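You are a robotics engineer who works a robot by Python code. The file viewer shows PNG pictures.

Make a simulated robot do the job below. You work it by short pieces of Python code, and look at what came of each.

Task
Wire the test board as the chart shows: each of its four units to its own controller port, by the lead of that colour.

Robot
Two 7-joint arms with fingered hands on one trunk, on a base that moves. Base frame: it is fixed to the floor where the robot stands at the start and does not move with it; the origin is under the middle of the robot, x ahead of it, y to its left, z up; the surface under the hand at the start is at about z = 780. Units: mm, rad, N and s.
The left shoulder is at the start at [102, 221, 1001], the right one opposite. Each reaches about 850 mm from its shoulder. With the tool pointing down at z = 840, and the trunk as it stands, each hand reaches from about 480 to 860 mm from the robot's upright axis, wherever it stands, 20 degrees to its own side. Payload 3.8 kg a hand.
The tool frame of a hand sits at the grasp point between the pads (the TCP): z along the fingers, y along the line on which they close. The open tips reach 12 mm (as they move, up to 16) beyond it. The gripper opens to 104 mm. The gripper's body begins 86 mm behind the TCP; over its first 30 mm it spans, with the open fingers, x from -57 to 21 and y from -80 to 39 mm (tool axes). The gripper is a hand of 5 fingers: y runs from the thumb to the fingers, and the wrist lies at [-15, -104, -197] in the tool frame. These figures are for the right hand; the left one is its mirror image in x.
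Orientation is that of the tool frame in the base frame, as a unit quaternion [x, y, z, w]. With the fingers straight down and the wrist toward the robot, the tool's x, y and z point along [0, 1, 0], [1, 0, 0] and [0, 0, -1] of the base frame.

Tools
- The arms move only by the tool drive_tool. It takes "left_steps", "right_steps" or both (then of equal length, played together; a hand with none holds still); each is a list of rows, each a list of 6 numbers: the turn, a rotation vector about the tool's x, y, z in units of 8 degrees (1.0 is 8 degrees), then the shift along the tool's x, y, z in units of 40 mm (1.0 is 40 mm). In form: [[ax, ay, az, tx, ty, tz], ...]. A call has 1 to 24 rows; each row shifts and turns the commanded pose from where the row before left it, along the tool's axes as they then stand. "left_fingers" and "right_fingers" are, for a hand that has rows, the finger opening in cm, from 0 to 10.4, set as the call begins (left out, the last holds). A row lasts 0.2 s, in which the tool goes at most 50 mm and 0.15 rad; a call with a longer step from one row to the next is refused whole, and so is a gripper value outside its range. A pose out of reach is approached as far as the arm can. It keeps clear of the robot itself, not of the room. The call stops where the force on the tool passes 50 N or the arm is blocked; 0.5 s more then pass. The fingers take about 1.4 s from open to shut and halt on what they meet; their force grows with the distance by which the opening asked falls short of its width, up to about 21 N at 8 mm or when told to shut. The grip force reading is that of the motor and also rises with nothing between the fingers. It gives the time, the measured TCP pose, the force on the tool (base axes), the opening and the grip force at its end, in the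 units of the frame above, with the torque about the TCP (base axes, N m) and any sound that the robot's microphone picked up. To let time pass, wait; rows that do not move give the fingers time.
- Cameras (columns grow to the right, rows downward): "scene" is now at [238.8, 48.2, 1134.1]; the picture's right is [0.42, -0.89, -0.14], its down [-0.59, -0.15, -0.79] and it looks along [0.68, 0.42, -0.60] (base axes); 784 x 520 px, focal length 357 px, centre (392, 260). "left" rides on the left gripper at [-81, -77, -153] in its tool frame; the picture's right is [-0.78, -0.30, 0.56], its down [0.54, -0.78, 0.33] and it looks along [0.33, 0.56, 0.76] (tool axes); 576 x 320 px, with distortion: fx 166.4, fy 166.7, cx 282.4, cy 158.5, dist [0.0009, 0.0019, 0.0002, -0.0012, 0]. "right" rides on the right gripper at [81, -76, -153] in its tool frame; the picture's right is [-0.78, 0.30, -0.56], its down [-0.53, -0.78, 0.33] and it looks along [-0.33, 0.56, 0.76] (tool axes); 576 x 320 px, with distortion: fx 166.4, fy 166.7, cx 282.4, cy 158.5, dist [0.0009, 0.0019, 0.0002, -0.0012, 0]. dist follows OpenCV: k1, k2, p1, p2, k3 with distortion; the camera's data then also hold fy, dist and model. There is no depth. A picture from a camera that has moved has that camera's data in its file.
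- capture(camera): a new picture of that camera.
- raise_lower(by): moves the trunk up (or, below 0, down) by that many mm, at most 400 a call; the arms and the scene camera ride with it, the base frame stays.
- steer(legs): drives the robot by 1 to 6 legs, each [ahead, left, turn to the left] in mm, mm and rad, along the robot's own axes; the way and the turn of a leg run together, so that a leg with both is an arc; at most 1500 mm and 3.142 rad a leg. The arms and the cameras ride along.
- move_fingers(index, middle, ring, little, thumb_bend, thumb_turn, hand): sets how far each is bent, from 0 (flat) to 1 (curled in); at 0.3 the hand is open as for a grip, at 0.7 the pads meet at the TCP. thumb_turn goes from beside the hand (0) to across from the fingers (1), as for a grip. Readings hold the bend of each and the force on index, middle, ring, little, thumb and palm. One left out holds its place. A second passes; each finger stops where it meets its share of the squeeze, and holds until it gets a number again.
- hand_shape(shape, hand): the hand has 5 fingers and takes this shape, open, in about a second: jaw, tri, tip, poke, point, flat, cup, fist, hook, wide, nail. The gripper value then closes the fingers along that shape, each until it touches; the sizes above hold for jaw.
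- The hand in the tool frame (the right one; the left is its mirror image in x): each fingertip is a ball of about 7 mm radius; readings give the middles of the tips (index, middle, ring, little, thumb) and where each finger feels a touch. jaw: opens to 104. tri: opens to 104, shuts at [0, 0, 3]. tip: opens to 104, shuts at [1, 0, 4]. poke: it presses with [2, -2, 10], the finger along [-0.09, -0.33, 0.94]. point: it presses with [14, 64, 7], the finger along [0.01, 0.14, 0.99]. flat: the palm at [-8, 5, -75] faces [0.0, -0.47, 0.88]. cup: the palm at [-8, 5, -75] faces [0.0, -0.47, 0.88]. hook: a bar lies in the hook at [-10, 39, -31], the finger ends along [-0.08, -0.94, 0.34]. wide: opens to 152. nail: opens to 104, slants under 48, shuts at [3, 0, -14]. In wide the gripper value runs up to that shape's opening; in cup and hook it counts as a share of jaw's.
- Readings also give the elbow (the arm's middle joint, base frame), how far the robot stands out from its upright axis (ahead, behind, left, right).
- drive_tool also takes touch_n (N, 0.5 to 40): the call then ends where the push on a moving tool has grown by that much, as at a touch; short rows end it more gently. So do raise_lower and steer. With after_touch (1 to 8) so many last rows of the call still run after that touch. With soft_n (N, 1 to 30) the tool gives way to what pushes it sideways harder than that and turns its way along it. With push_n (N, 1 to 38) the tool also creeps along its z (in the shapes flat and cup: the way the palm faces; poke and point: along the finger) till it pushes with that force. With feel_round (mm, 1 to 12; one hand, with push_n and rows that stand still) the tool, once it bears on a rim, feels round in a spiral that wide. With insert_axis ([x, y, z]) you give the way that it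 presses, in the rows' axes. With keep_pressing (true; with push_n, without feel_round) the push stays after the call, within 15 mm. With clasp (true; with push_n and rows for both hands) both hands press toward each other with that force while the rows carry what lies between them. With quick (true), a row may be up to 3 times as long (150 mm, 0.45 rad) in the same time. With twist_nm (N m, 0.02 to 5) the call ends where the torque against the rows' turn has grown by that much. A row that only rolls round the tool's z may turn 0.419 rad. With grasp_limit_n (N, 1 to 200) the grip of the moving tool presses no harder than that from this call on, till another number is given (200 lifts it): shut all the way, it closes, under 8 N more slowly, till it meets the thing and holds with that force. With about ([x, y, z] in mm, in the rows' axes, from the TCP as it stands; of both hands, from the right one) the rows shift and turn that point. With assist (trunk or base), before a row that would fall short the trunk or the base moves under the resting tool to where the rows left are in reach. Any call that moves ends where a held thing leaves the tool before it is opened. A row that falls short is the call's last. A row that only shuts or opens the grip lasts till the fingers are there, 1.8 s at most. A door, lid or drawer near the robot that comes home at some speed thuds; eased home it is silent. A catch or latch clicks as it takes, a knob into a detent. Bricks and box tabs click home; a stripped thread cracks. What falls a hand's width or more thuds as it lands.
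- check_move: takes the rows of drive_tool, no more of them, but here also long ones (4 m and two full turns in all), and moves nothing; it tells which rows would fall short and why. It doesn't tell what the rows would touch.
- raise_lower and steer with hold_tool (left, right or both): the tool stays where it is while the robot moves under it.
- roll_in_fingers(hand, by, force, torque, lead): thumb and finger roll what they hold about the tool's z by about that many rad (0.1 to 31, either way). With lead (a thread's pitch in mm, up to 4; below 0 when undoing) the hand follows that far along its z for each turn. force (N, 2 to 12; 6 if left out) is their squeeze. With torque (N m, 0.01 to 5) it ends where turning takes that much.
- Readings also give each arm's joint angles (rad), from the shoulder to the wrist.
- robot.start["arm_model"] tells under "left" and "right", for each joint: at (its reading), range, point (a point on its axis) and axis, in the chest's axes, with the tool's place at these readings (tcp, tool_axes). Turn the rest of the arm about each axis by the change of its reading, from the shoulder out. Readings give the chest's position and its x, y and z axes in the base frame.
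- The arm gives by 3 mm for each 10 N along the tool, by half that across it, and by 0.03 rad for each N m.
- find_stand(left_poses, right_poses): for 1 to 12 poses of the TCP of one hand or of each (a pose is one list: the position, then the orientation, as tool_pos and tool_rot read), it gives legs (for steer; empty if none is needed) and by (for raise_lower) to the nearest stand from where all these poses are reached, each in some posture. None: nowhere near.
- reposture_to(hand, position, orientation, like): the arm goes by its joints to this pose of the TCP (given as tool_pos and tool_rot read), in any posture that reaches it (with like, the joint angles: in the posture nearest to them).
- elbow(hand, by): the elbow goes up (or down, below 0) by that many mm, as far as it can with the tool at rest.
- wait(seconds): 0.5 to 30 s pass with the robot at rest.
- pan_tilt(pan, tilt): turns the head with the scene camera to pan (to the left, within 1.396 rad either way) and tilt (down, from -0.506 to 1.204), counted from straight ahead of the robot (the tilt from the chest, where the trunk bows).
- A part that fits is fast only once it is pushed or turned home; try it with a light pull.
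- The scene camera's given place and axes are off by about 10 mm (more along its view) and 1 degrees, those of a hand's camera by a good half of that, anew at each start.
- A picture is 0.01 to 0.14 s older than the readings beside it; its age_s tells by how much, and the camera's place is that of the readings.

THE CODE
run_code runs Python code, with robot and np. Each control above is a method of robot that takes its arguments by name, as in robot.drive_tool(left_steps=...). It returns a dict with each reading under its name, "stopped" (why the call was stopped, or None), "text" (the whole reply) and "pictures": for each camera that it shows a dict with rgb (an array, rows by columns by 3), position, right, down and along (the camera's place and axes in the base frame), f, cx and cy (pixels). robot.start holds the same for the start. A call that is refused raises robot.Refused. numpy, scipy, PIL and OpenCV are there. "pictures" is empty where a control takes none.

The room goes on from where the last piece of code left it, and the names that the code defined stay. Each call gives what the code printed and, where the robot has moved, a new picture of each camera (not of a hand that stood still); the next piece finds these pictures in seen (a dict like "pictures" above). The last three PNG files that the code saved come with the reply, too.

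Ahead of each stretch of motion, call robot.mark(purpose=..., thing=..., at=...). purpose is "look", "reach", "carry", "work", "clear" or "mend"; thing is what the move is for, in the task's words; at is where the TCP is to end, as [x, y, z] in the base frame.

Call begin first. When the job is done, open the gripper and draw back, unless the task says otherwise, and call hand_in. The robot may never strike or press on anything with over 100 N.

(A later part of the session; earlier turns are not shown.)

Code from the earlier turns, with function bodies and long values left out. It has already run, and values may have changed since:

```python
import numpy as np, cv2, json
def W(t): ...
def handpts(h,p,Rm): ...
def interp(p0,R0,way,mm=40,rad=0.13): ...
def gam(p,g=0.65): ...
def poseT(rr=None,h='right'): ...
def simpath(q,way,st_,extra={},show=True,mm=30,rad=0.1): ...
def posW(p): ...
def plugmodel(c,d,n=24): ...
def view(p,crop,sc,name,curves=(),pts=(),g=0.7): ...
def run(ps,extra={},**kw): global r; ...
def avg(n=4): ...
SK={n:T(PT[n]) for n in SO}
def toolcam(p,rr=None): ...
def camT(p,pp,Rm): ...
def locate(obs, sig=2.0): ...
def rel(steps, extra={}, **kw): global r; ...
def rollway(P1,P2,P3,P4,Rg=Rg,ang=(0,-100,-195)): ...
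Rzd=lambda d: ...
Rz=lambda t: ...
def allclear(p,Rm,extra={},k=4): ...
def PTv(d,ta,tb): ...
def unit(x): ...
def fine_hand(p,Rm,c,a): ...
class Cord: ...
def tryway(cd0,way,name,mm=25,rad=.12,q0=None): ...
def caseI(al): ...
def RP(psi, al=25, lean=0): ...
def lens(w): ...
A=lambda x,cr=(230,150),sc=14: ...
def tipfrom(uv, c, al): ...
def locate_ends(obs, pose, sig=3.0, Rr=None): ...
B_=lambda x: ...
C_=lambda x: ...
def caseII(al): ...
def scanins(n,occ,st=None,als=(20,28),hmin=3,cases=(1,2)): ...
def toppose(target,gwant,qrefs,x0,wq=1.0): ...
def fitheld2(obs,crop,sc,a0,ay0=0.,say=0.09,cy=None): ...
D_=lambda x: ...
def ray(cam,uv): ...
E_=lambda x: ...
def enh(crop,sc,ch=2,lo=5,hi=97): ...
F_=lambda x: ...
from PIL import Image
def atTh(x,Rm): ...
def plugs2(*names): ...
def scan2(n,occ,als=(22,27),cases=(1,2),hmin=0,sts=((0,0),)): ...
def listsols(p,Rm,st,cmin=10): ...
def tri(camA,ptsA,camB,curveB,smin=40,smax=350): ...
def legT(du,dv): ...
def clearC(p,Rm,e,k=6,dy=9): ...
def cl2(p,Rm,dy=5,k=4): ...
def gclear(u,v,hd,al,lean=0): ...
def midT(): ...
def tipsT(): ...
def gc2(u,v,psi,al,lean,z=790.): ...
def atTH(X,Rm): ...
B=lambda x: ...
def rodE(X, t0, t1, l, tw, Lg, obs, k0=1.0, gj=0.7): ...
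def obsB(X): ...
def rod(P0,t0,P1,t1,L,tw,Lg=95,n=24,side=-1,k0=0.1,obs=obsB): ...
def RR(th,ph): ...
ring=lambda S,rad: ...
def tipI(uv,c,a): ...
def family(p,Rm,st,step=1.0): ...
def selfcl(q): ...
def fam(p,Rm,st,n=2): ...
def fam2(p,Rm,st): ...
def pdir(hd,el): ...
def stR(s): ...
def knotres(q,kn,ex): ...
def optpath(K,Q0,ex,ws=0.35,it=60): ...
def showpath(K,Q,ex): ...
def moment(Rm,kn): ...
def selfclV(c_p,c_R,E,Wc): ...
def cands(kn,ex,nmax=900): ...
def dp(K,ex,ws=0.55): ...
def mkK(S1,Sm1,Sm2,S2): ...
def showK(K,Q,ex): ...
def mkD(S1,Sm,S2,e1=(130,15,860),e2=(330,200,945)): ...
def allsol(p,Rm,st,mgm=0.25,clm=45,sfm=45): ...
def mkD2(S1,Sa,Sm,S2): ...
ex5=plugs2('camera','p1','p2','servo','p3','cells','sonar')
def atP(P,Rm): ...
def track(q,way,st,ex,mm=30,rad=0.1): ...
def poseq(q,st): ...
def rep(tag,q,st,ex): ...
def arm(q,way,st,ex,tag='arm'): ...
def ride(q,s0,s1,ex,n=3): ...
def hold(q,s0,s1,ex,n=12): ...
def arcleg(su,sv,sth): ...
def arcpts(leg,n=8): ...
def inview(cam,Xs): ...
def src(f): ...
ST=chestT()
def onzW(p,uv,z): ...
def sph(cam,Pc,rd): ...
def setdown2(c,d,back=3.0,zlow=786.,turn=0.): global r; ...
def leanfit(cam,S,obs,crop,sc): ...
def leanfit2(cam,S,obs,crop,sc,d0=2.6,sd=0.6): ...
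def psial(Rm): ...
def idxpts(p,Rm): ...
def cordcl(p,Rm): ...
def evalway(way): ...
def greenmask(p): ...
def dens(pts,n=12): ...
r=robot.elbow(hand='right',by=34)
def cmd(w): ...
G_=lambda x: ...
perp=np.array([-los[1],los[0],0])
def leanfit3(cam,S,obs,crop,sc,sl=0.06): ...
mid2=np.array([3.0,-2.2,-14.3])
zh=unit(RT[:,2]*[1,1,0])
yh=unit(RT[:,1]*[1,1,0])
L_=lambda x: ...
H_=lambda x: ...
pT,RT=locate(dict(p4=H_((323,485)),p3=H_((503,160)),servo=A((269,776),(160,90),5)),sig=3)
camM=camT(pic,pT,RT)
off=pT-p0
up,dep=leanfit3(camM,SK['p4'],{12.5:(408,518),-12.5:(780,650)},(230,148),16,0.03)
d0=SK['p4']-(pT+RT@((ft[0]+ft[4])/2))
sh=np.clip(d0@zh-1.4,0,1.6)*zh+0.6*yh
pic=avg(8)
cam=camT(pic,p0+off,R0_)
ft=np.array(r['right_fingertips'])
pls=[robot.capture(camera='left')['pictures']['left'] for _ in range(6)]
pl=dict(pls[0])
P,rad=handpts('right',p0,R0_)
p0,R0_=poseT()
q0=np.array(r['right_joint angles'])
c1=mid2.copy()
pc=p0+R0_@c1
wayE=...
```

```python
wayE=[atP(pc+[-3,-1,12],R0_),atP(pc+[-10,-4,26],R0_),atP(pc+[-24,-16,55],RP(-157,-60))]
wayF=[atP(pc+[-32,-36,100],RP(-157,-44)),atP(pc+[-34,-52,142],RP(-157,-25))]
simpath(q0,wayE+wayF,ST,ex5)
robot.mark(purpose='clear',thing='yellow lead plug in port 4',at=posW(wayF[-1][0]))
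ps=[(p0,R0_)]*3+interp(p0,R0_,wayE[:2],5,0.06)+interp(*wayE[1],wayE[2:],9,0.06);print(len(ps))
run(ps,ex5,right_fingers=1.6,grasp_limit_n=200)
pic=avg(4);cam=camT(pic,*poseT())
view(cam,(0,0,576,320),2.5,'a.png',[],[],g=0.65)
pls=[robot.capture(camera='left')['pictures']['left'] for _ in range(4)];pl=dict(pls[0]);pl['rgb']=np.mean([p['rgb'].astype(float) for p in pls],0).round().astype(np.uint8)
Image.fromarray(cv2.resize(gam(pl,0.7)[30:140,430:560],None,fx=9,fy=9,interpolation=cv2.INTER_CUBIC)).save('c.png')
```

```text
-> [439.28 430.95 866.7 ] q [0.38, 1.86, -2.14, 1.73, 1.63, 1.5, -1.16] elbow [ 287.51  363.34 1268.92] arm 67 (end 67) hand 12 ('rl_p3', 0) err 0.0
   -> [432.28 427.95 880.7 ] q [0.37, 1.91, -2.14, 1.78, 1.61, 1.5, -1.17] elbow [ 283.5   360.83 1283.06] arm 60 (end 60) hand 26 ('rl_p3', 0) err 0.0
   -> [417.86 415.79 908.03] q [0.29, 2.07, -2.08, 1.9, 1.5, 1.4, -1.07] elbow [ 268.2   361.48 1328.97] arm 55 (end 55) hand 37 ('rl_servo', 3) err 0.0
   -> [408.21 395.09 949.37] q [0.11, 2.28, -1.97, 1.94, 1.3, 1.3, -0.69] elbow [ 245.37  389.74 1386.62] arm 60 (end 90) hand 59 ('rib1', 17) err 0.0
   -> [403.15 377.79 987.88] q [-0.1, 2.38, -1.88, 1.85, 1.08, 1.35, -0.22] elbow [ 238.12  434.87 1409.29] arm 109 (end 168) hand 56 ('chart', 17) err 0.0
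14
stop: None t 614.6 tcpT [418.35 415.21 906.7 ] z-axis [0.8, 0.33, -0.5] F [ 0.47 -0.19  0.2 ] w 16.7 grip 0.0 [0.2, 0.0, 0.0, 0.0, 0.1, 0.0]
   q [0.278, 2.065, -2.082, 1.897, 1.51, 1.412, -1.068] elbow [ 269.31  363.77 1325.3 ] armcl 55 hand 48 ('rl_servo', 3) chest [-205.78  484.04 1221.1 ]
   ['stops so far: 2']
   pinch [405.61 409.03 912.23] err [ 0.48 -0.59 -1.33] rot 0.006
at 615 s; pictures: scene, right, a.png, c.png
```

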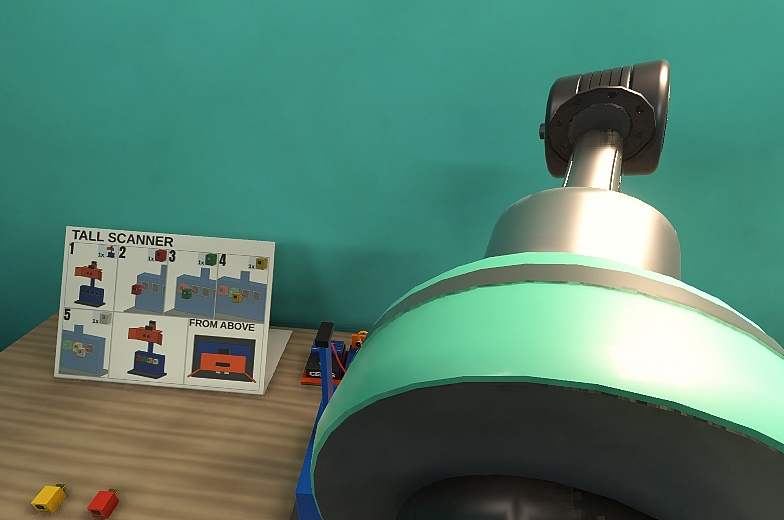

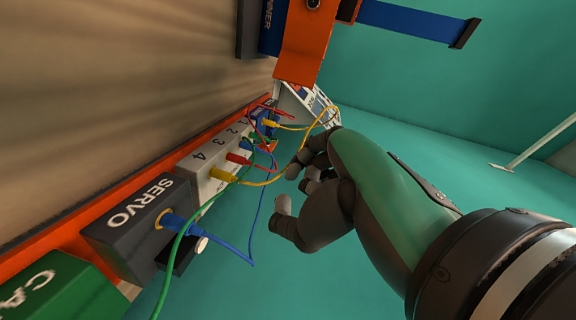

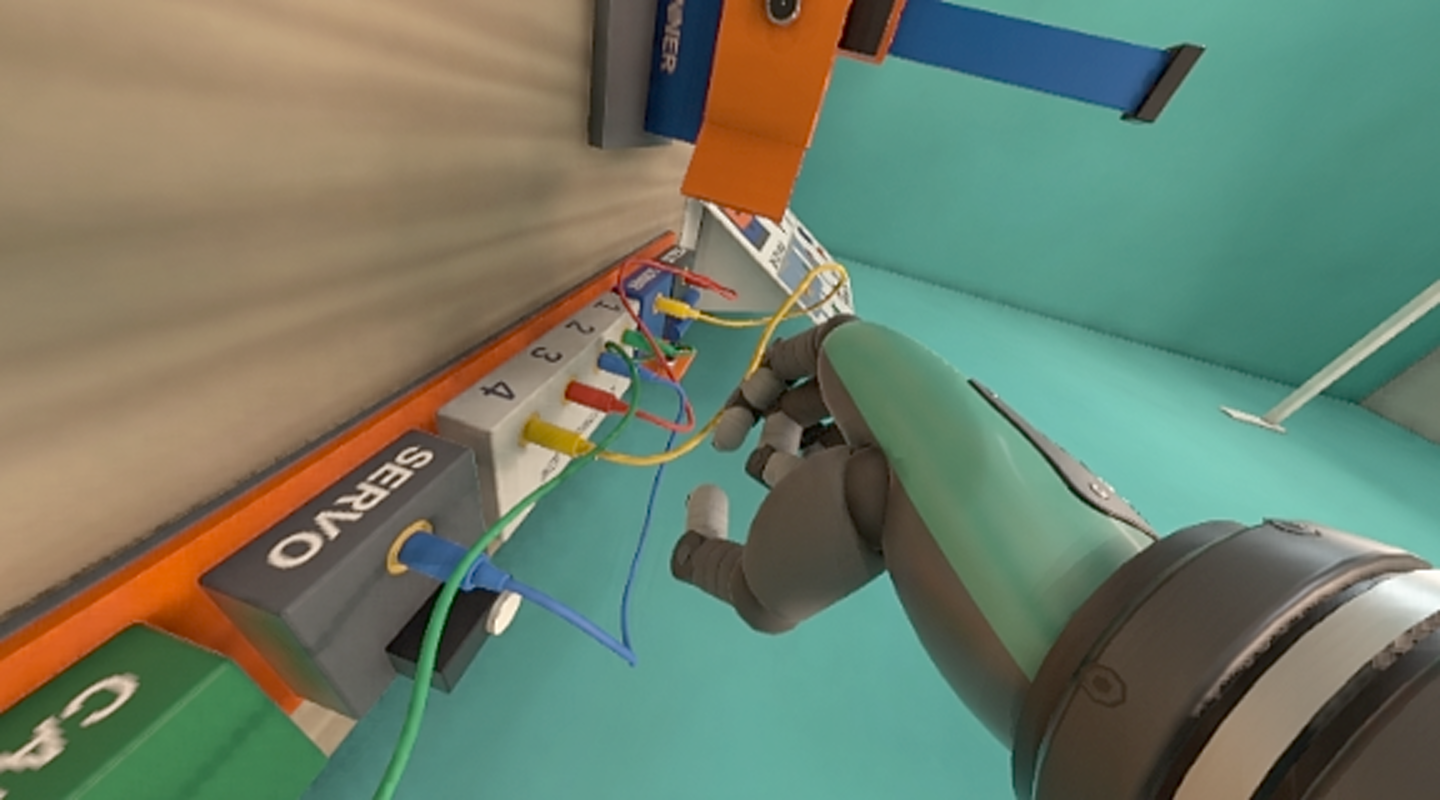

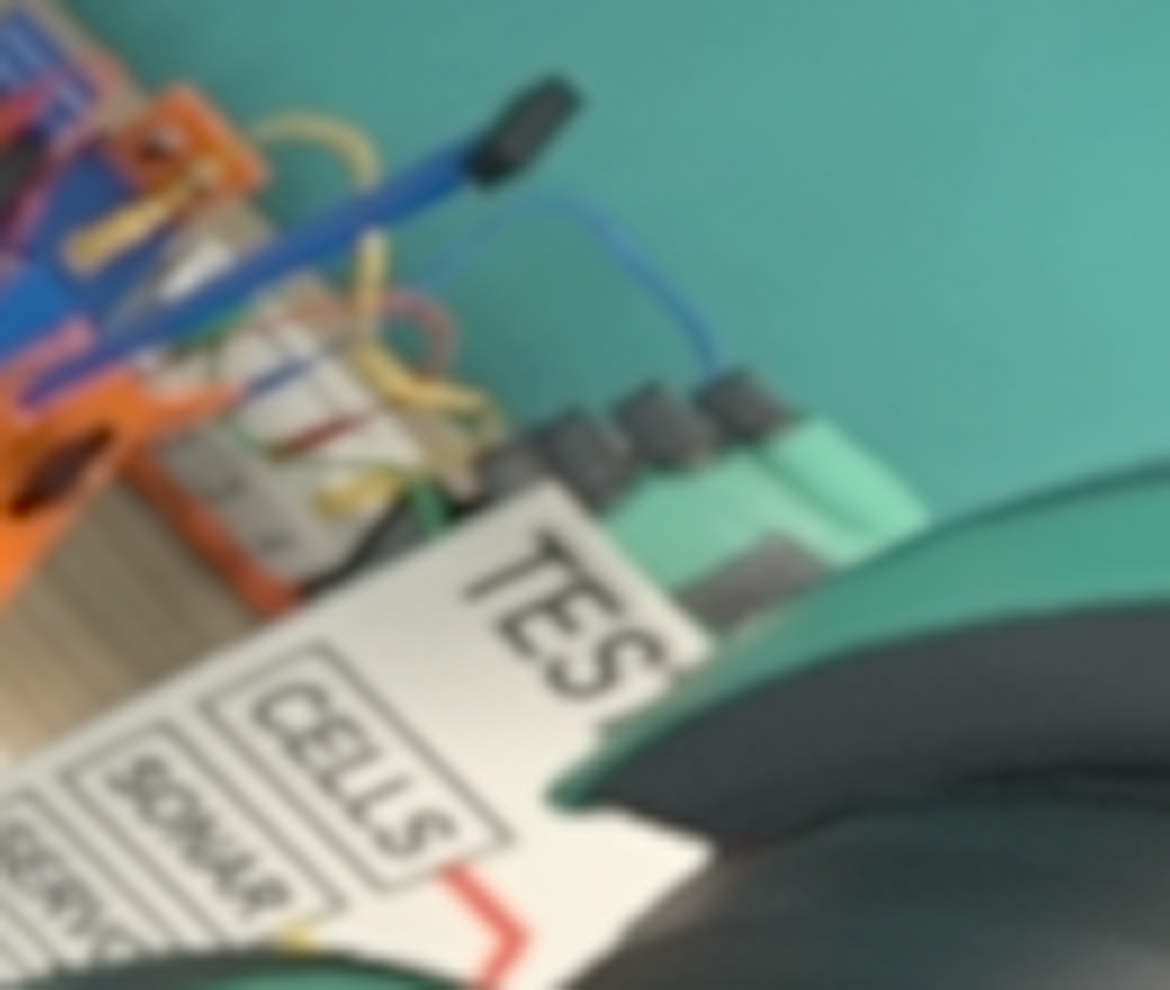

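```python
p0,R0_=poseT()
wayF=[atP(pc+[-30,-40,95],RP(-157,-45)),atP(pc+[-32,-62,135],RP(-157,-30)),atP(pc+[-30,-72,175],RP(-157,-15))]
simpath(np.array(r['right_joint angles']),wayF,ST,ex5)
run(interp(p0,R0_,wayF[:1],18,0.1),ex5)
p0,R0_=poseT()
run(interp(p0,R0_,wayF[1:],16,0.08),ex5,right_fingers=9.0)
pic=avg(6);cam=camT(pic,*poseT())
view(cam,(0,0,576,320),2.5,'a.png',[],[],g=0.65)
view(cam,(100,110,320,320),6,'b.png',[],[],g=0.6)
```

```text
-> [410.34 391.15 944.59] q [0.11, 2.25, -1.99, 1.92, 1.32, 1.32, -0.71] elbow [ 250.5   388.25 1379.48] arm 61 (end 87) hand 56 ('rib1', 17) err 0.0
   -> [406.06 368.18 981.69] q [-0.05, 2.34, -1.94, 1.85, 1.14, 1.37, -0.34] elbow [ 242.22  422.32 1402.66] arm 107 (end 150) hand 58 ('rib1', 17) err 0.0
   -> [ 405.16  356.95 1019.54] q [-0.19, 2.38, -1.89, 1.71, 0.98, 1.49, -0.01] elbow [ 242.83  452.8  1406.8 ] arm 140 (end 140) hand 93 ('chart', 17) err 0.0
stop: None t 615.7 tcpT [409.46 391.47 946.1 ] z-axis [0.65, 0.27, -0.71] F [-0.04 -0.2   0.1 ] w 16.7 grip 0.1 [0.0, 0.0, 0.0, 0.1, 0.0, 0.0]
   q [0.108, 2.251, -1.988, 1.923, 1.319, 1.321, -0.709] elbow [ 250.53  390.85 1377.  ] armcl 89 hand 57 ('rib1', 17) chest [-205.84  484.25 1221.1 ]
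   ['stops so far: 2']
   pinch [398.49 385.98 955.07] err [-0.89  0.32  1.51] rot 0.005
stop: None t 617.7 tcpT [ 406.34  357.03 1020.1 ] z-axis [0.23, 0.1, -0.97] F [-0.07 -1.41 -0.6 ] w 91.5 grip 0.1 [0.0, 0.0, 0.0, 0.0, 0.0, 0.1]
   q [-0.19, 2.382, -1.885, 1.707, 0.972, 1.489, 0.003] elbow [ 242.19  453.39 1406.5 ] armcl 138 hand 138 ('rib2', 1) chest [-205.52  484.29 1221.1 ]
   ['stops so far: 2']
   pinch [ 401.07  353.96 1034.02] err [1.18 0.08 0.56] rot 0.005
at 618 s; pictures: scene, right, a.png, b.png
```

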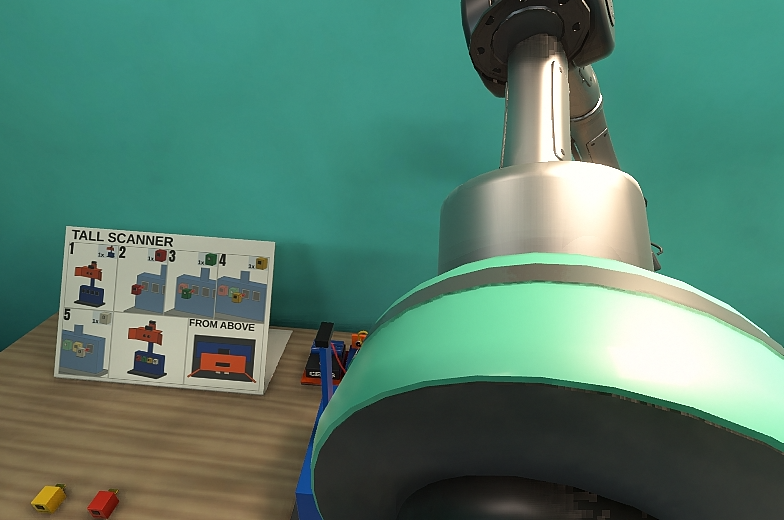

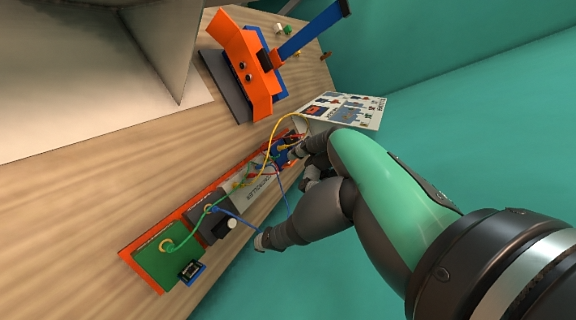

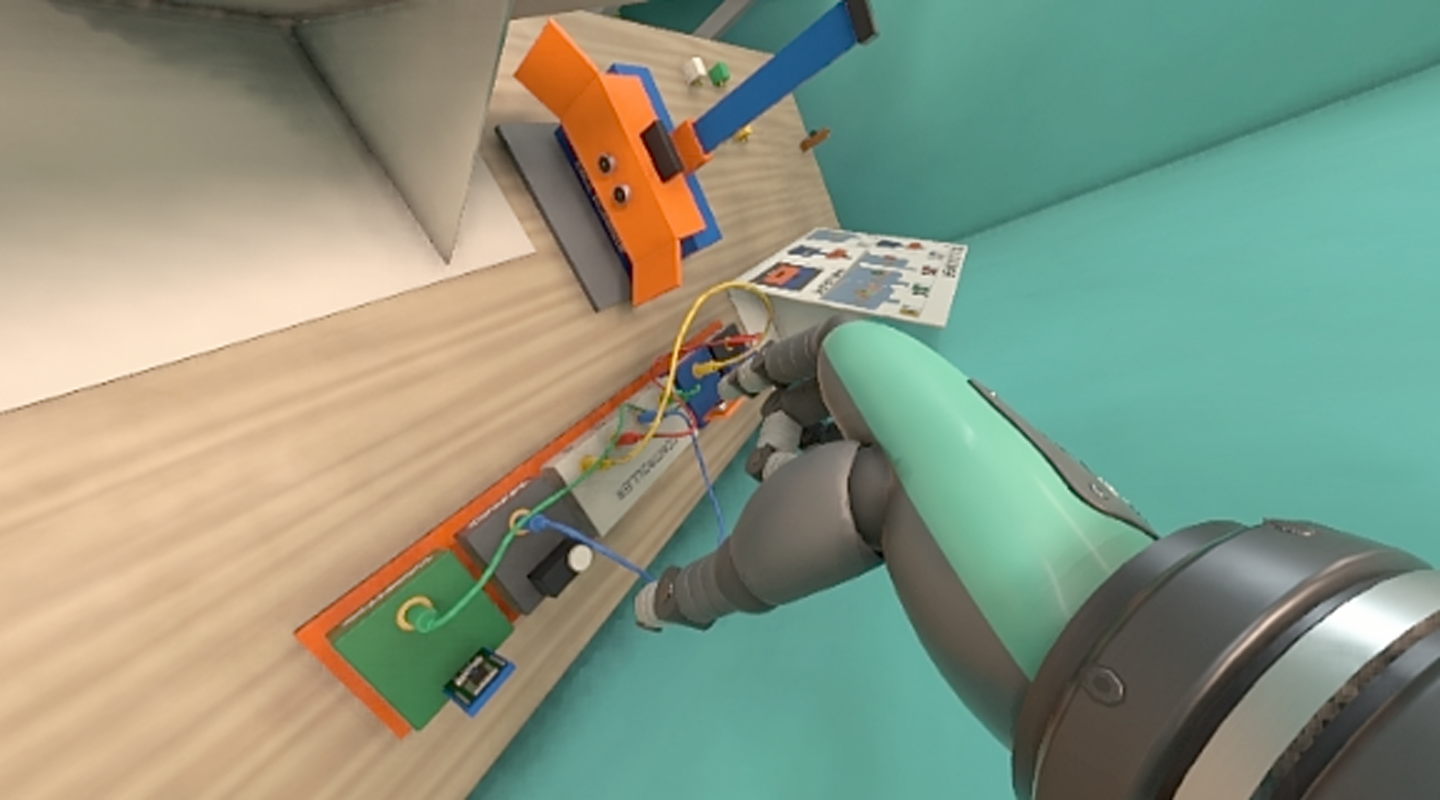

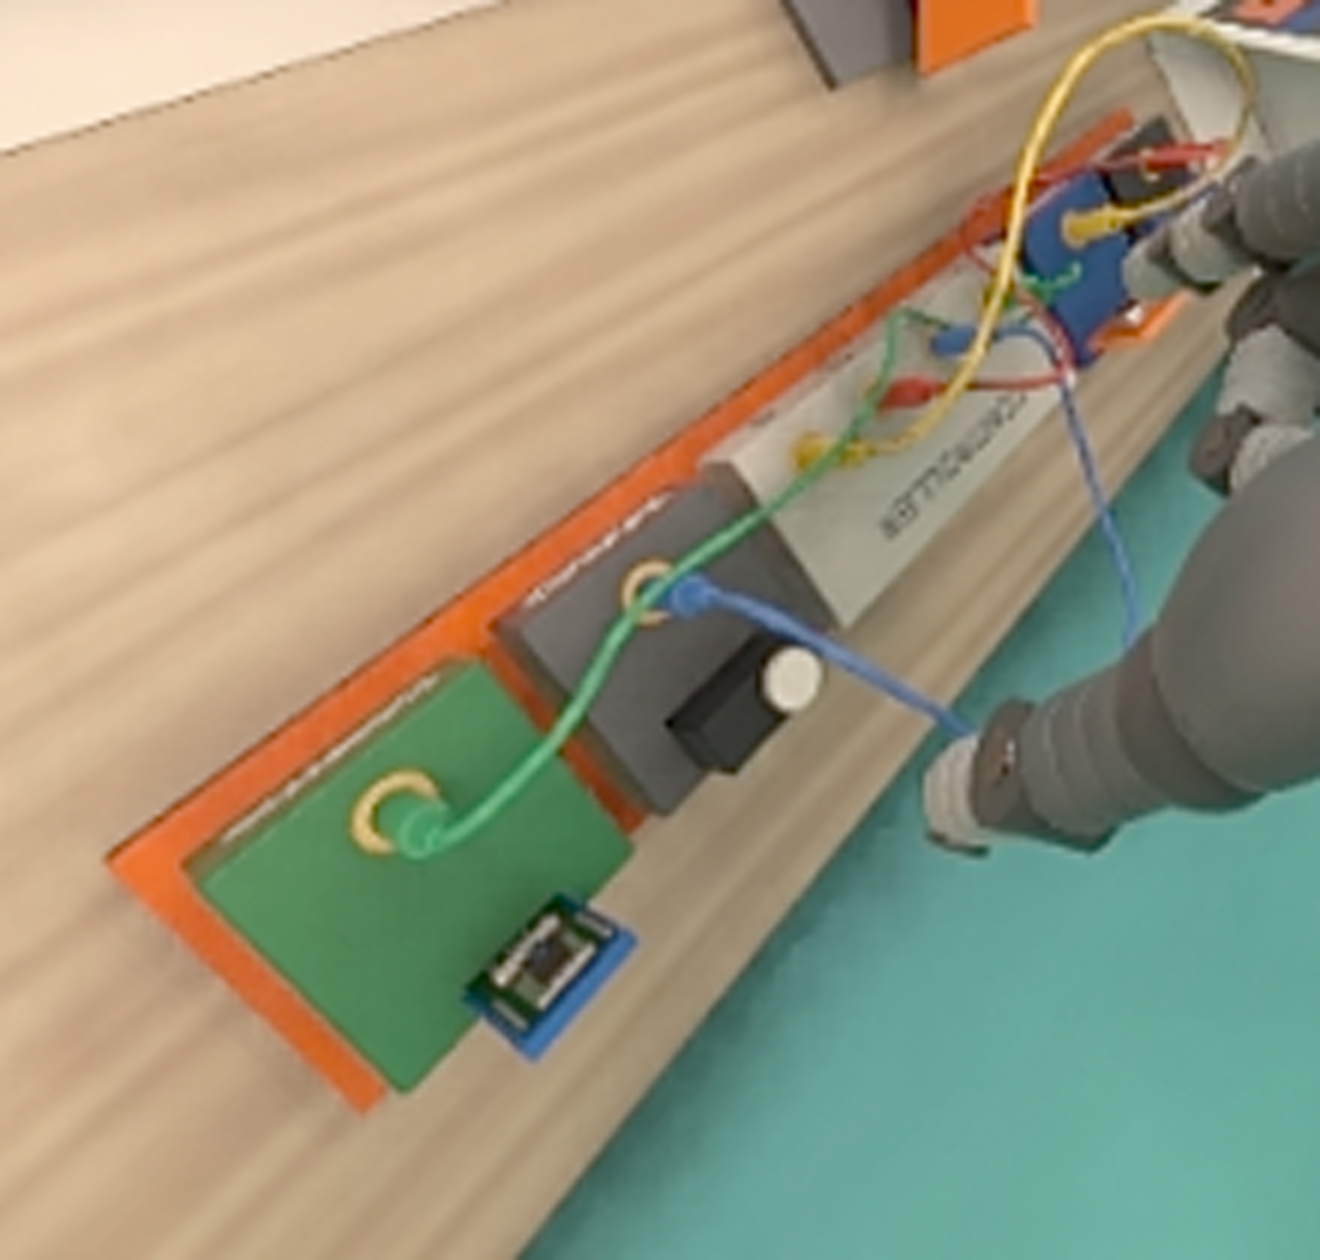

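```python
p0,R0_=poseT()
pT,RT=locate({'camera':A((396,812),(100,110),6),'servo':A((650,592),(100,110),6),'sonar':A((1074,227),(100,110),6)},sig=3);camM=camT(pic,pT,RT)
view(camM,(150,125,310,265),9,'a.png',[c for n in SK for c in plugmodel(SK[n]+[0,0,13],[0,0,-1.])[:4]],[],g=0.6)
cands=[(k,v) for k,v in globals().items() if isinstance(v,dict) and 'rgb' in v and getattr(v['rgb'],'shape',(0,))[0]==520]
cands=[('start',robot.start['pictures']['scene'])]+cands
print([k for k,_ in cands])
ims=[cv2.resize(v['rgb'],(588,390),interpolation=cv2.INTER_AREA) for _,v in cands[:9]]
while len(ims)%3: ims.append(np.zeros_like(ims[0]))
Image.fromarray(np.vstack([np.hstack(ims[i:i+3]) for i in range(0,len(ims),3)])).save('b.png')
```

```text
shift [-1.27 -1.06 -0.63 -0.51  0.48 -0.79] res [-0.08 -0.02  0.08 -0.02 -0.03  0.04]
['start', 'S5', 'S7', 'S3']
at 618 s; pictures: a.png, b.png
```

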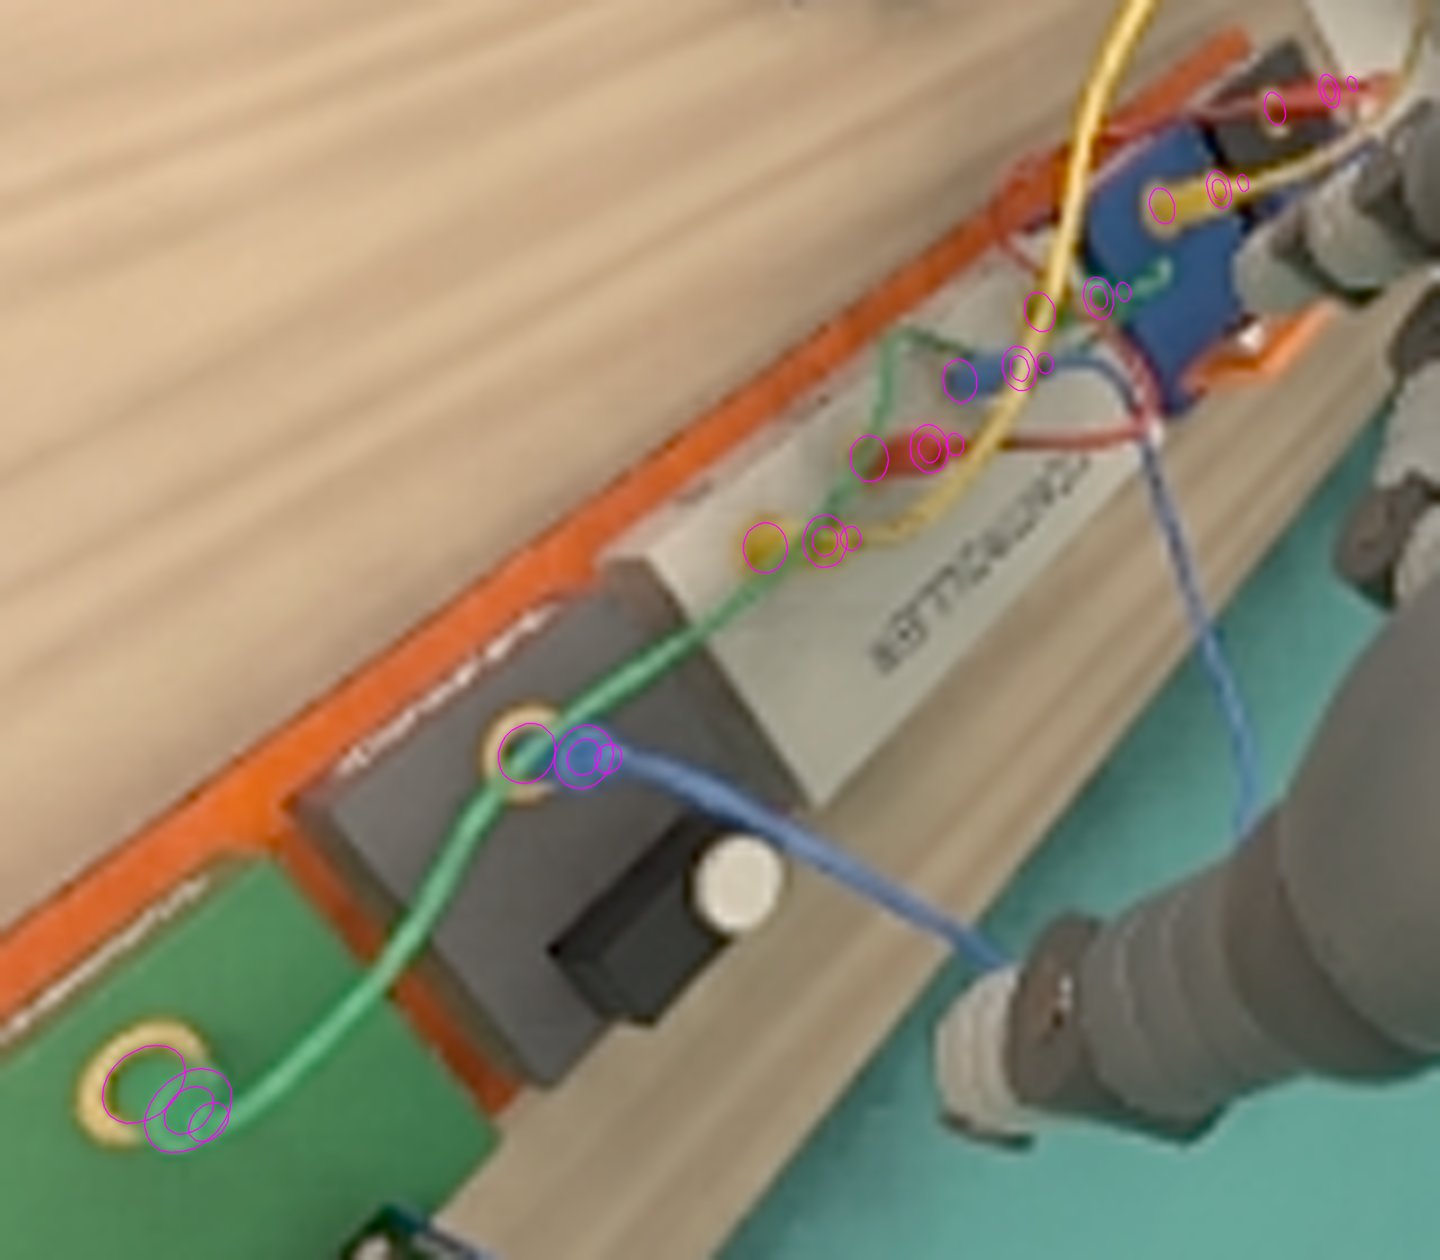

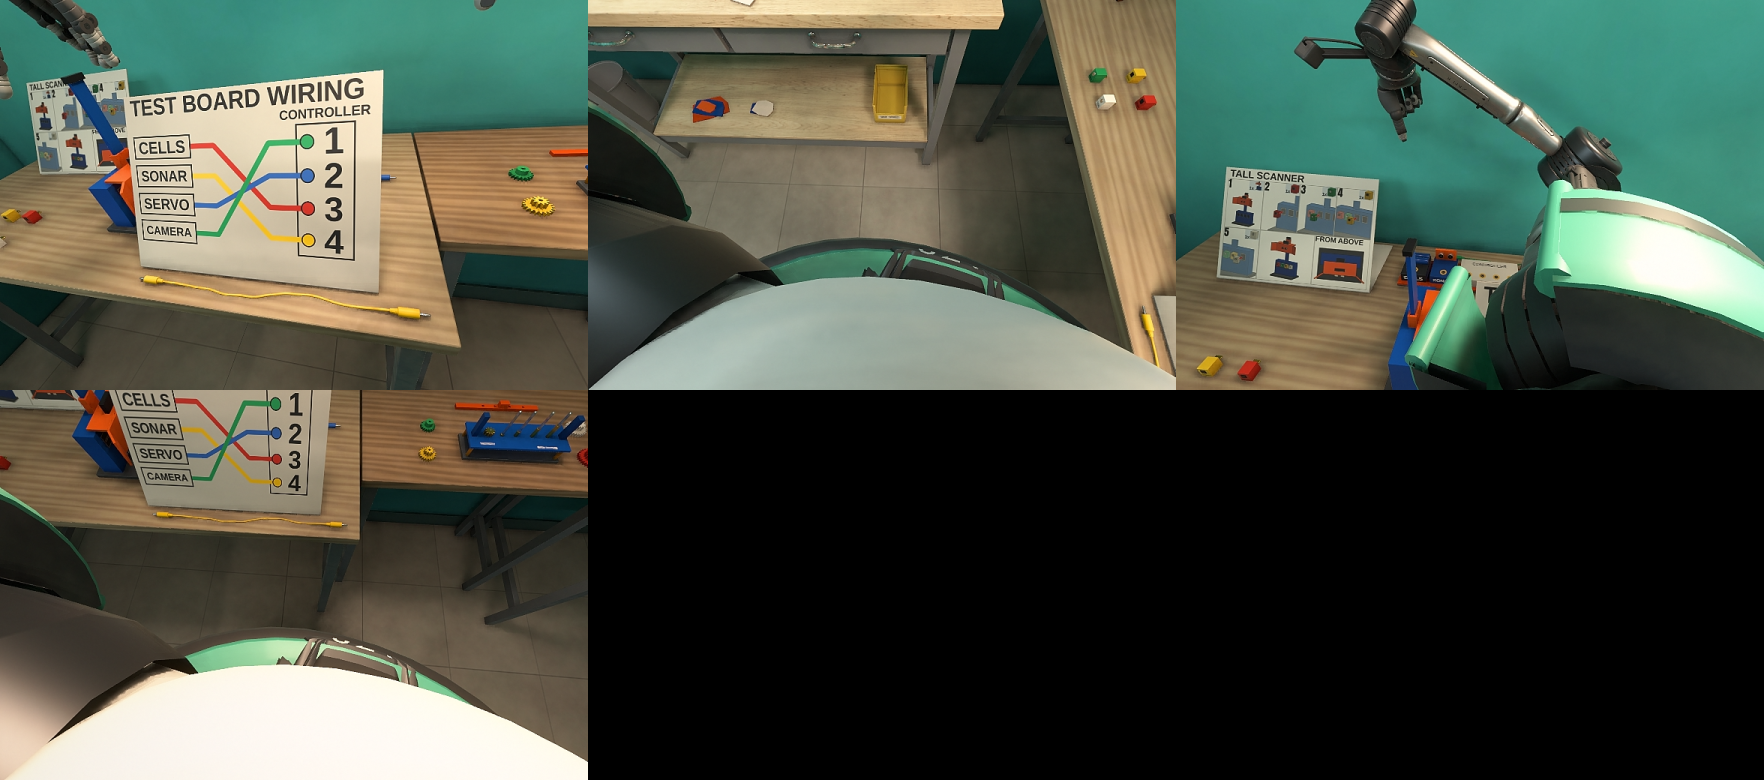

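Request:
hand_in()

```text
Handed in.
```

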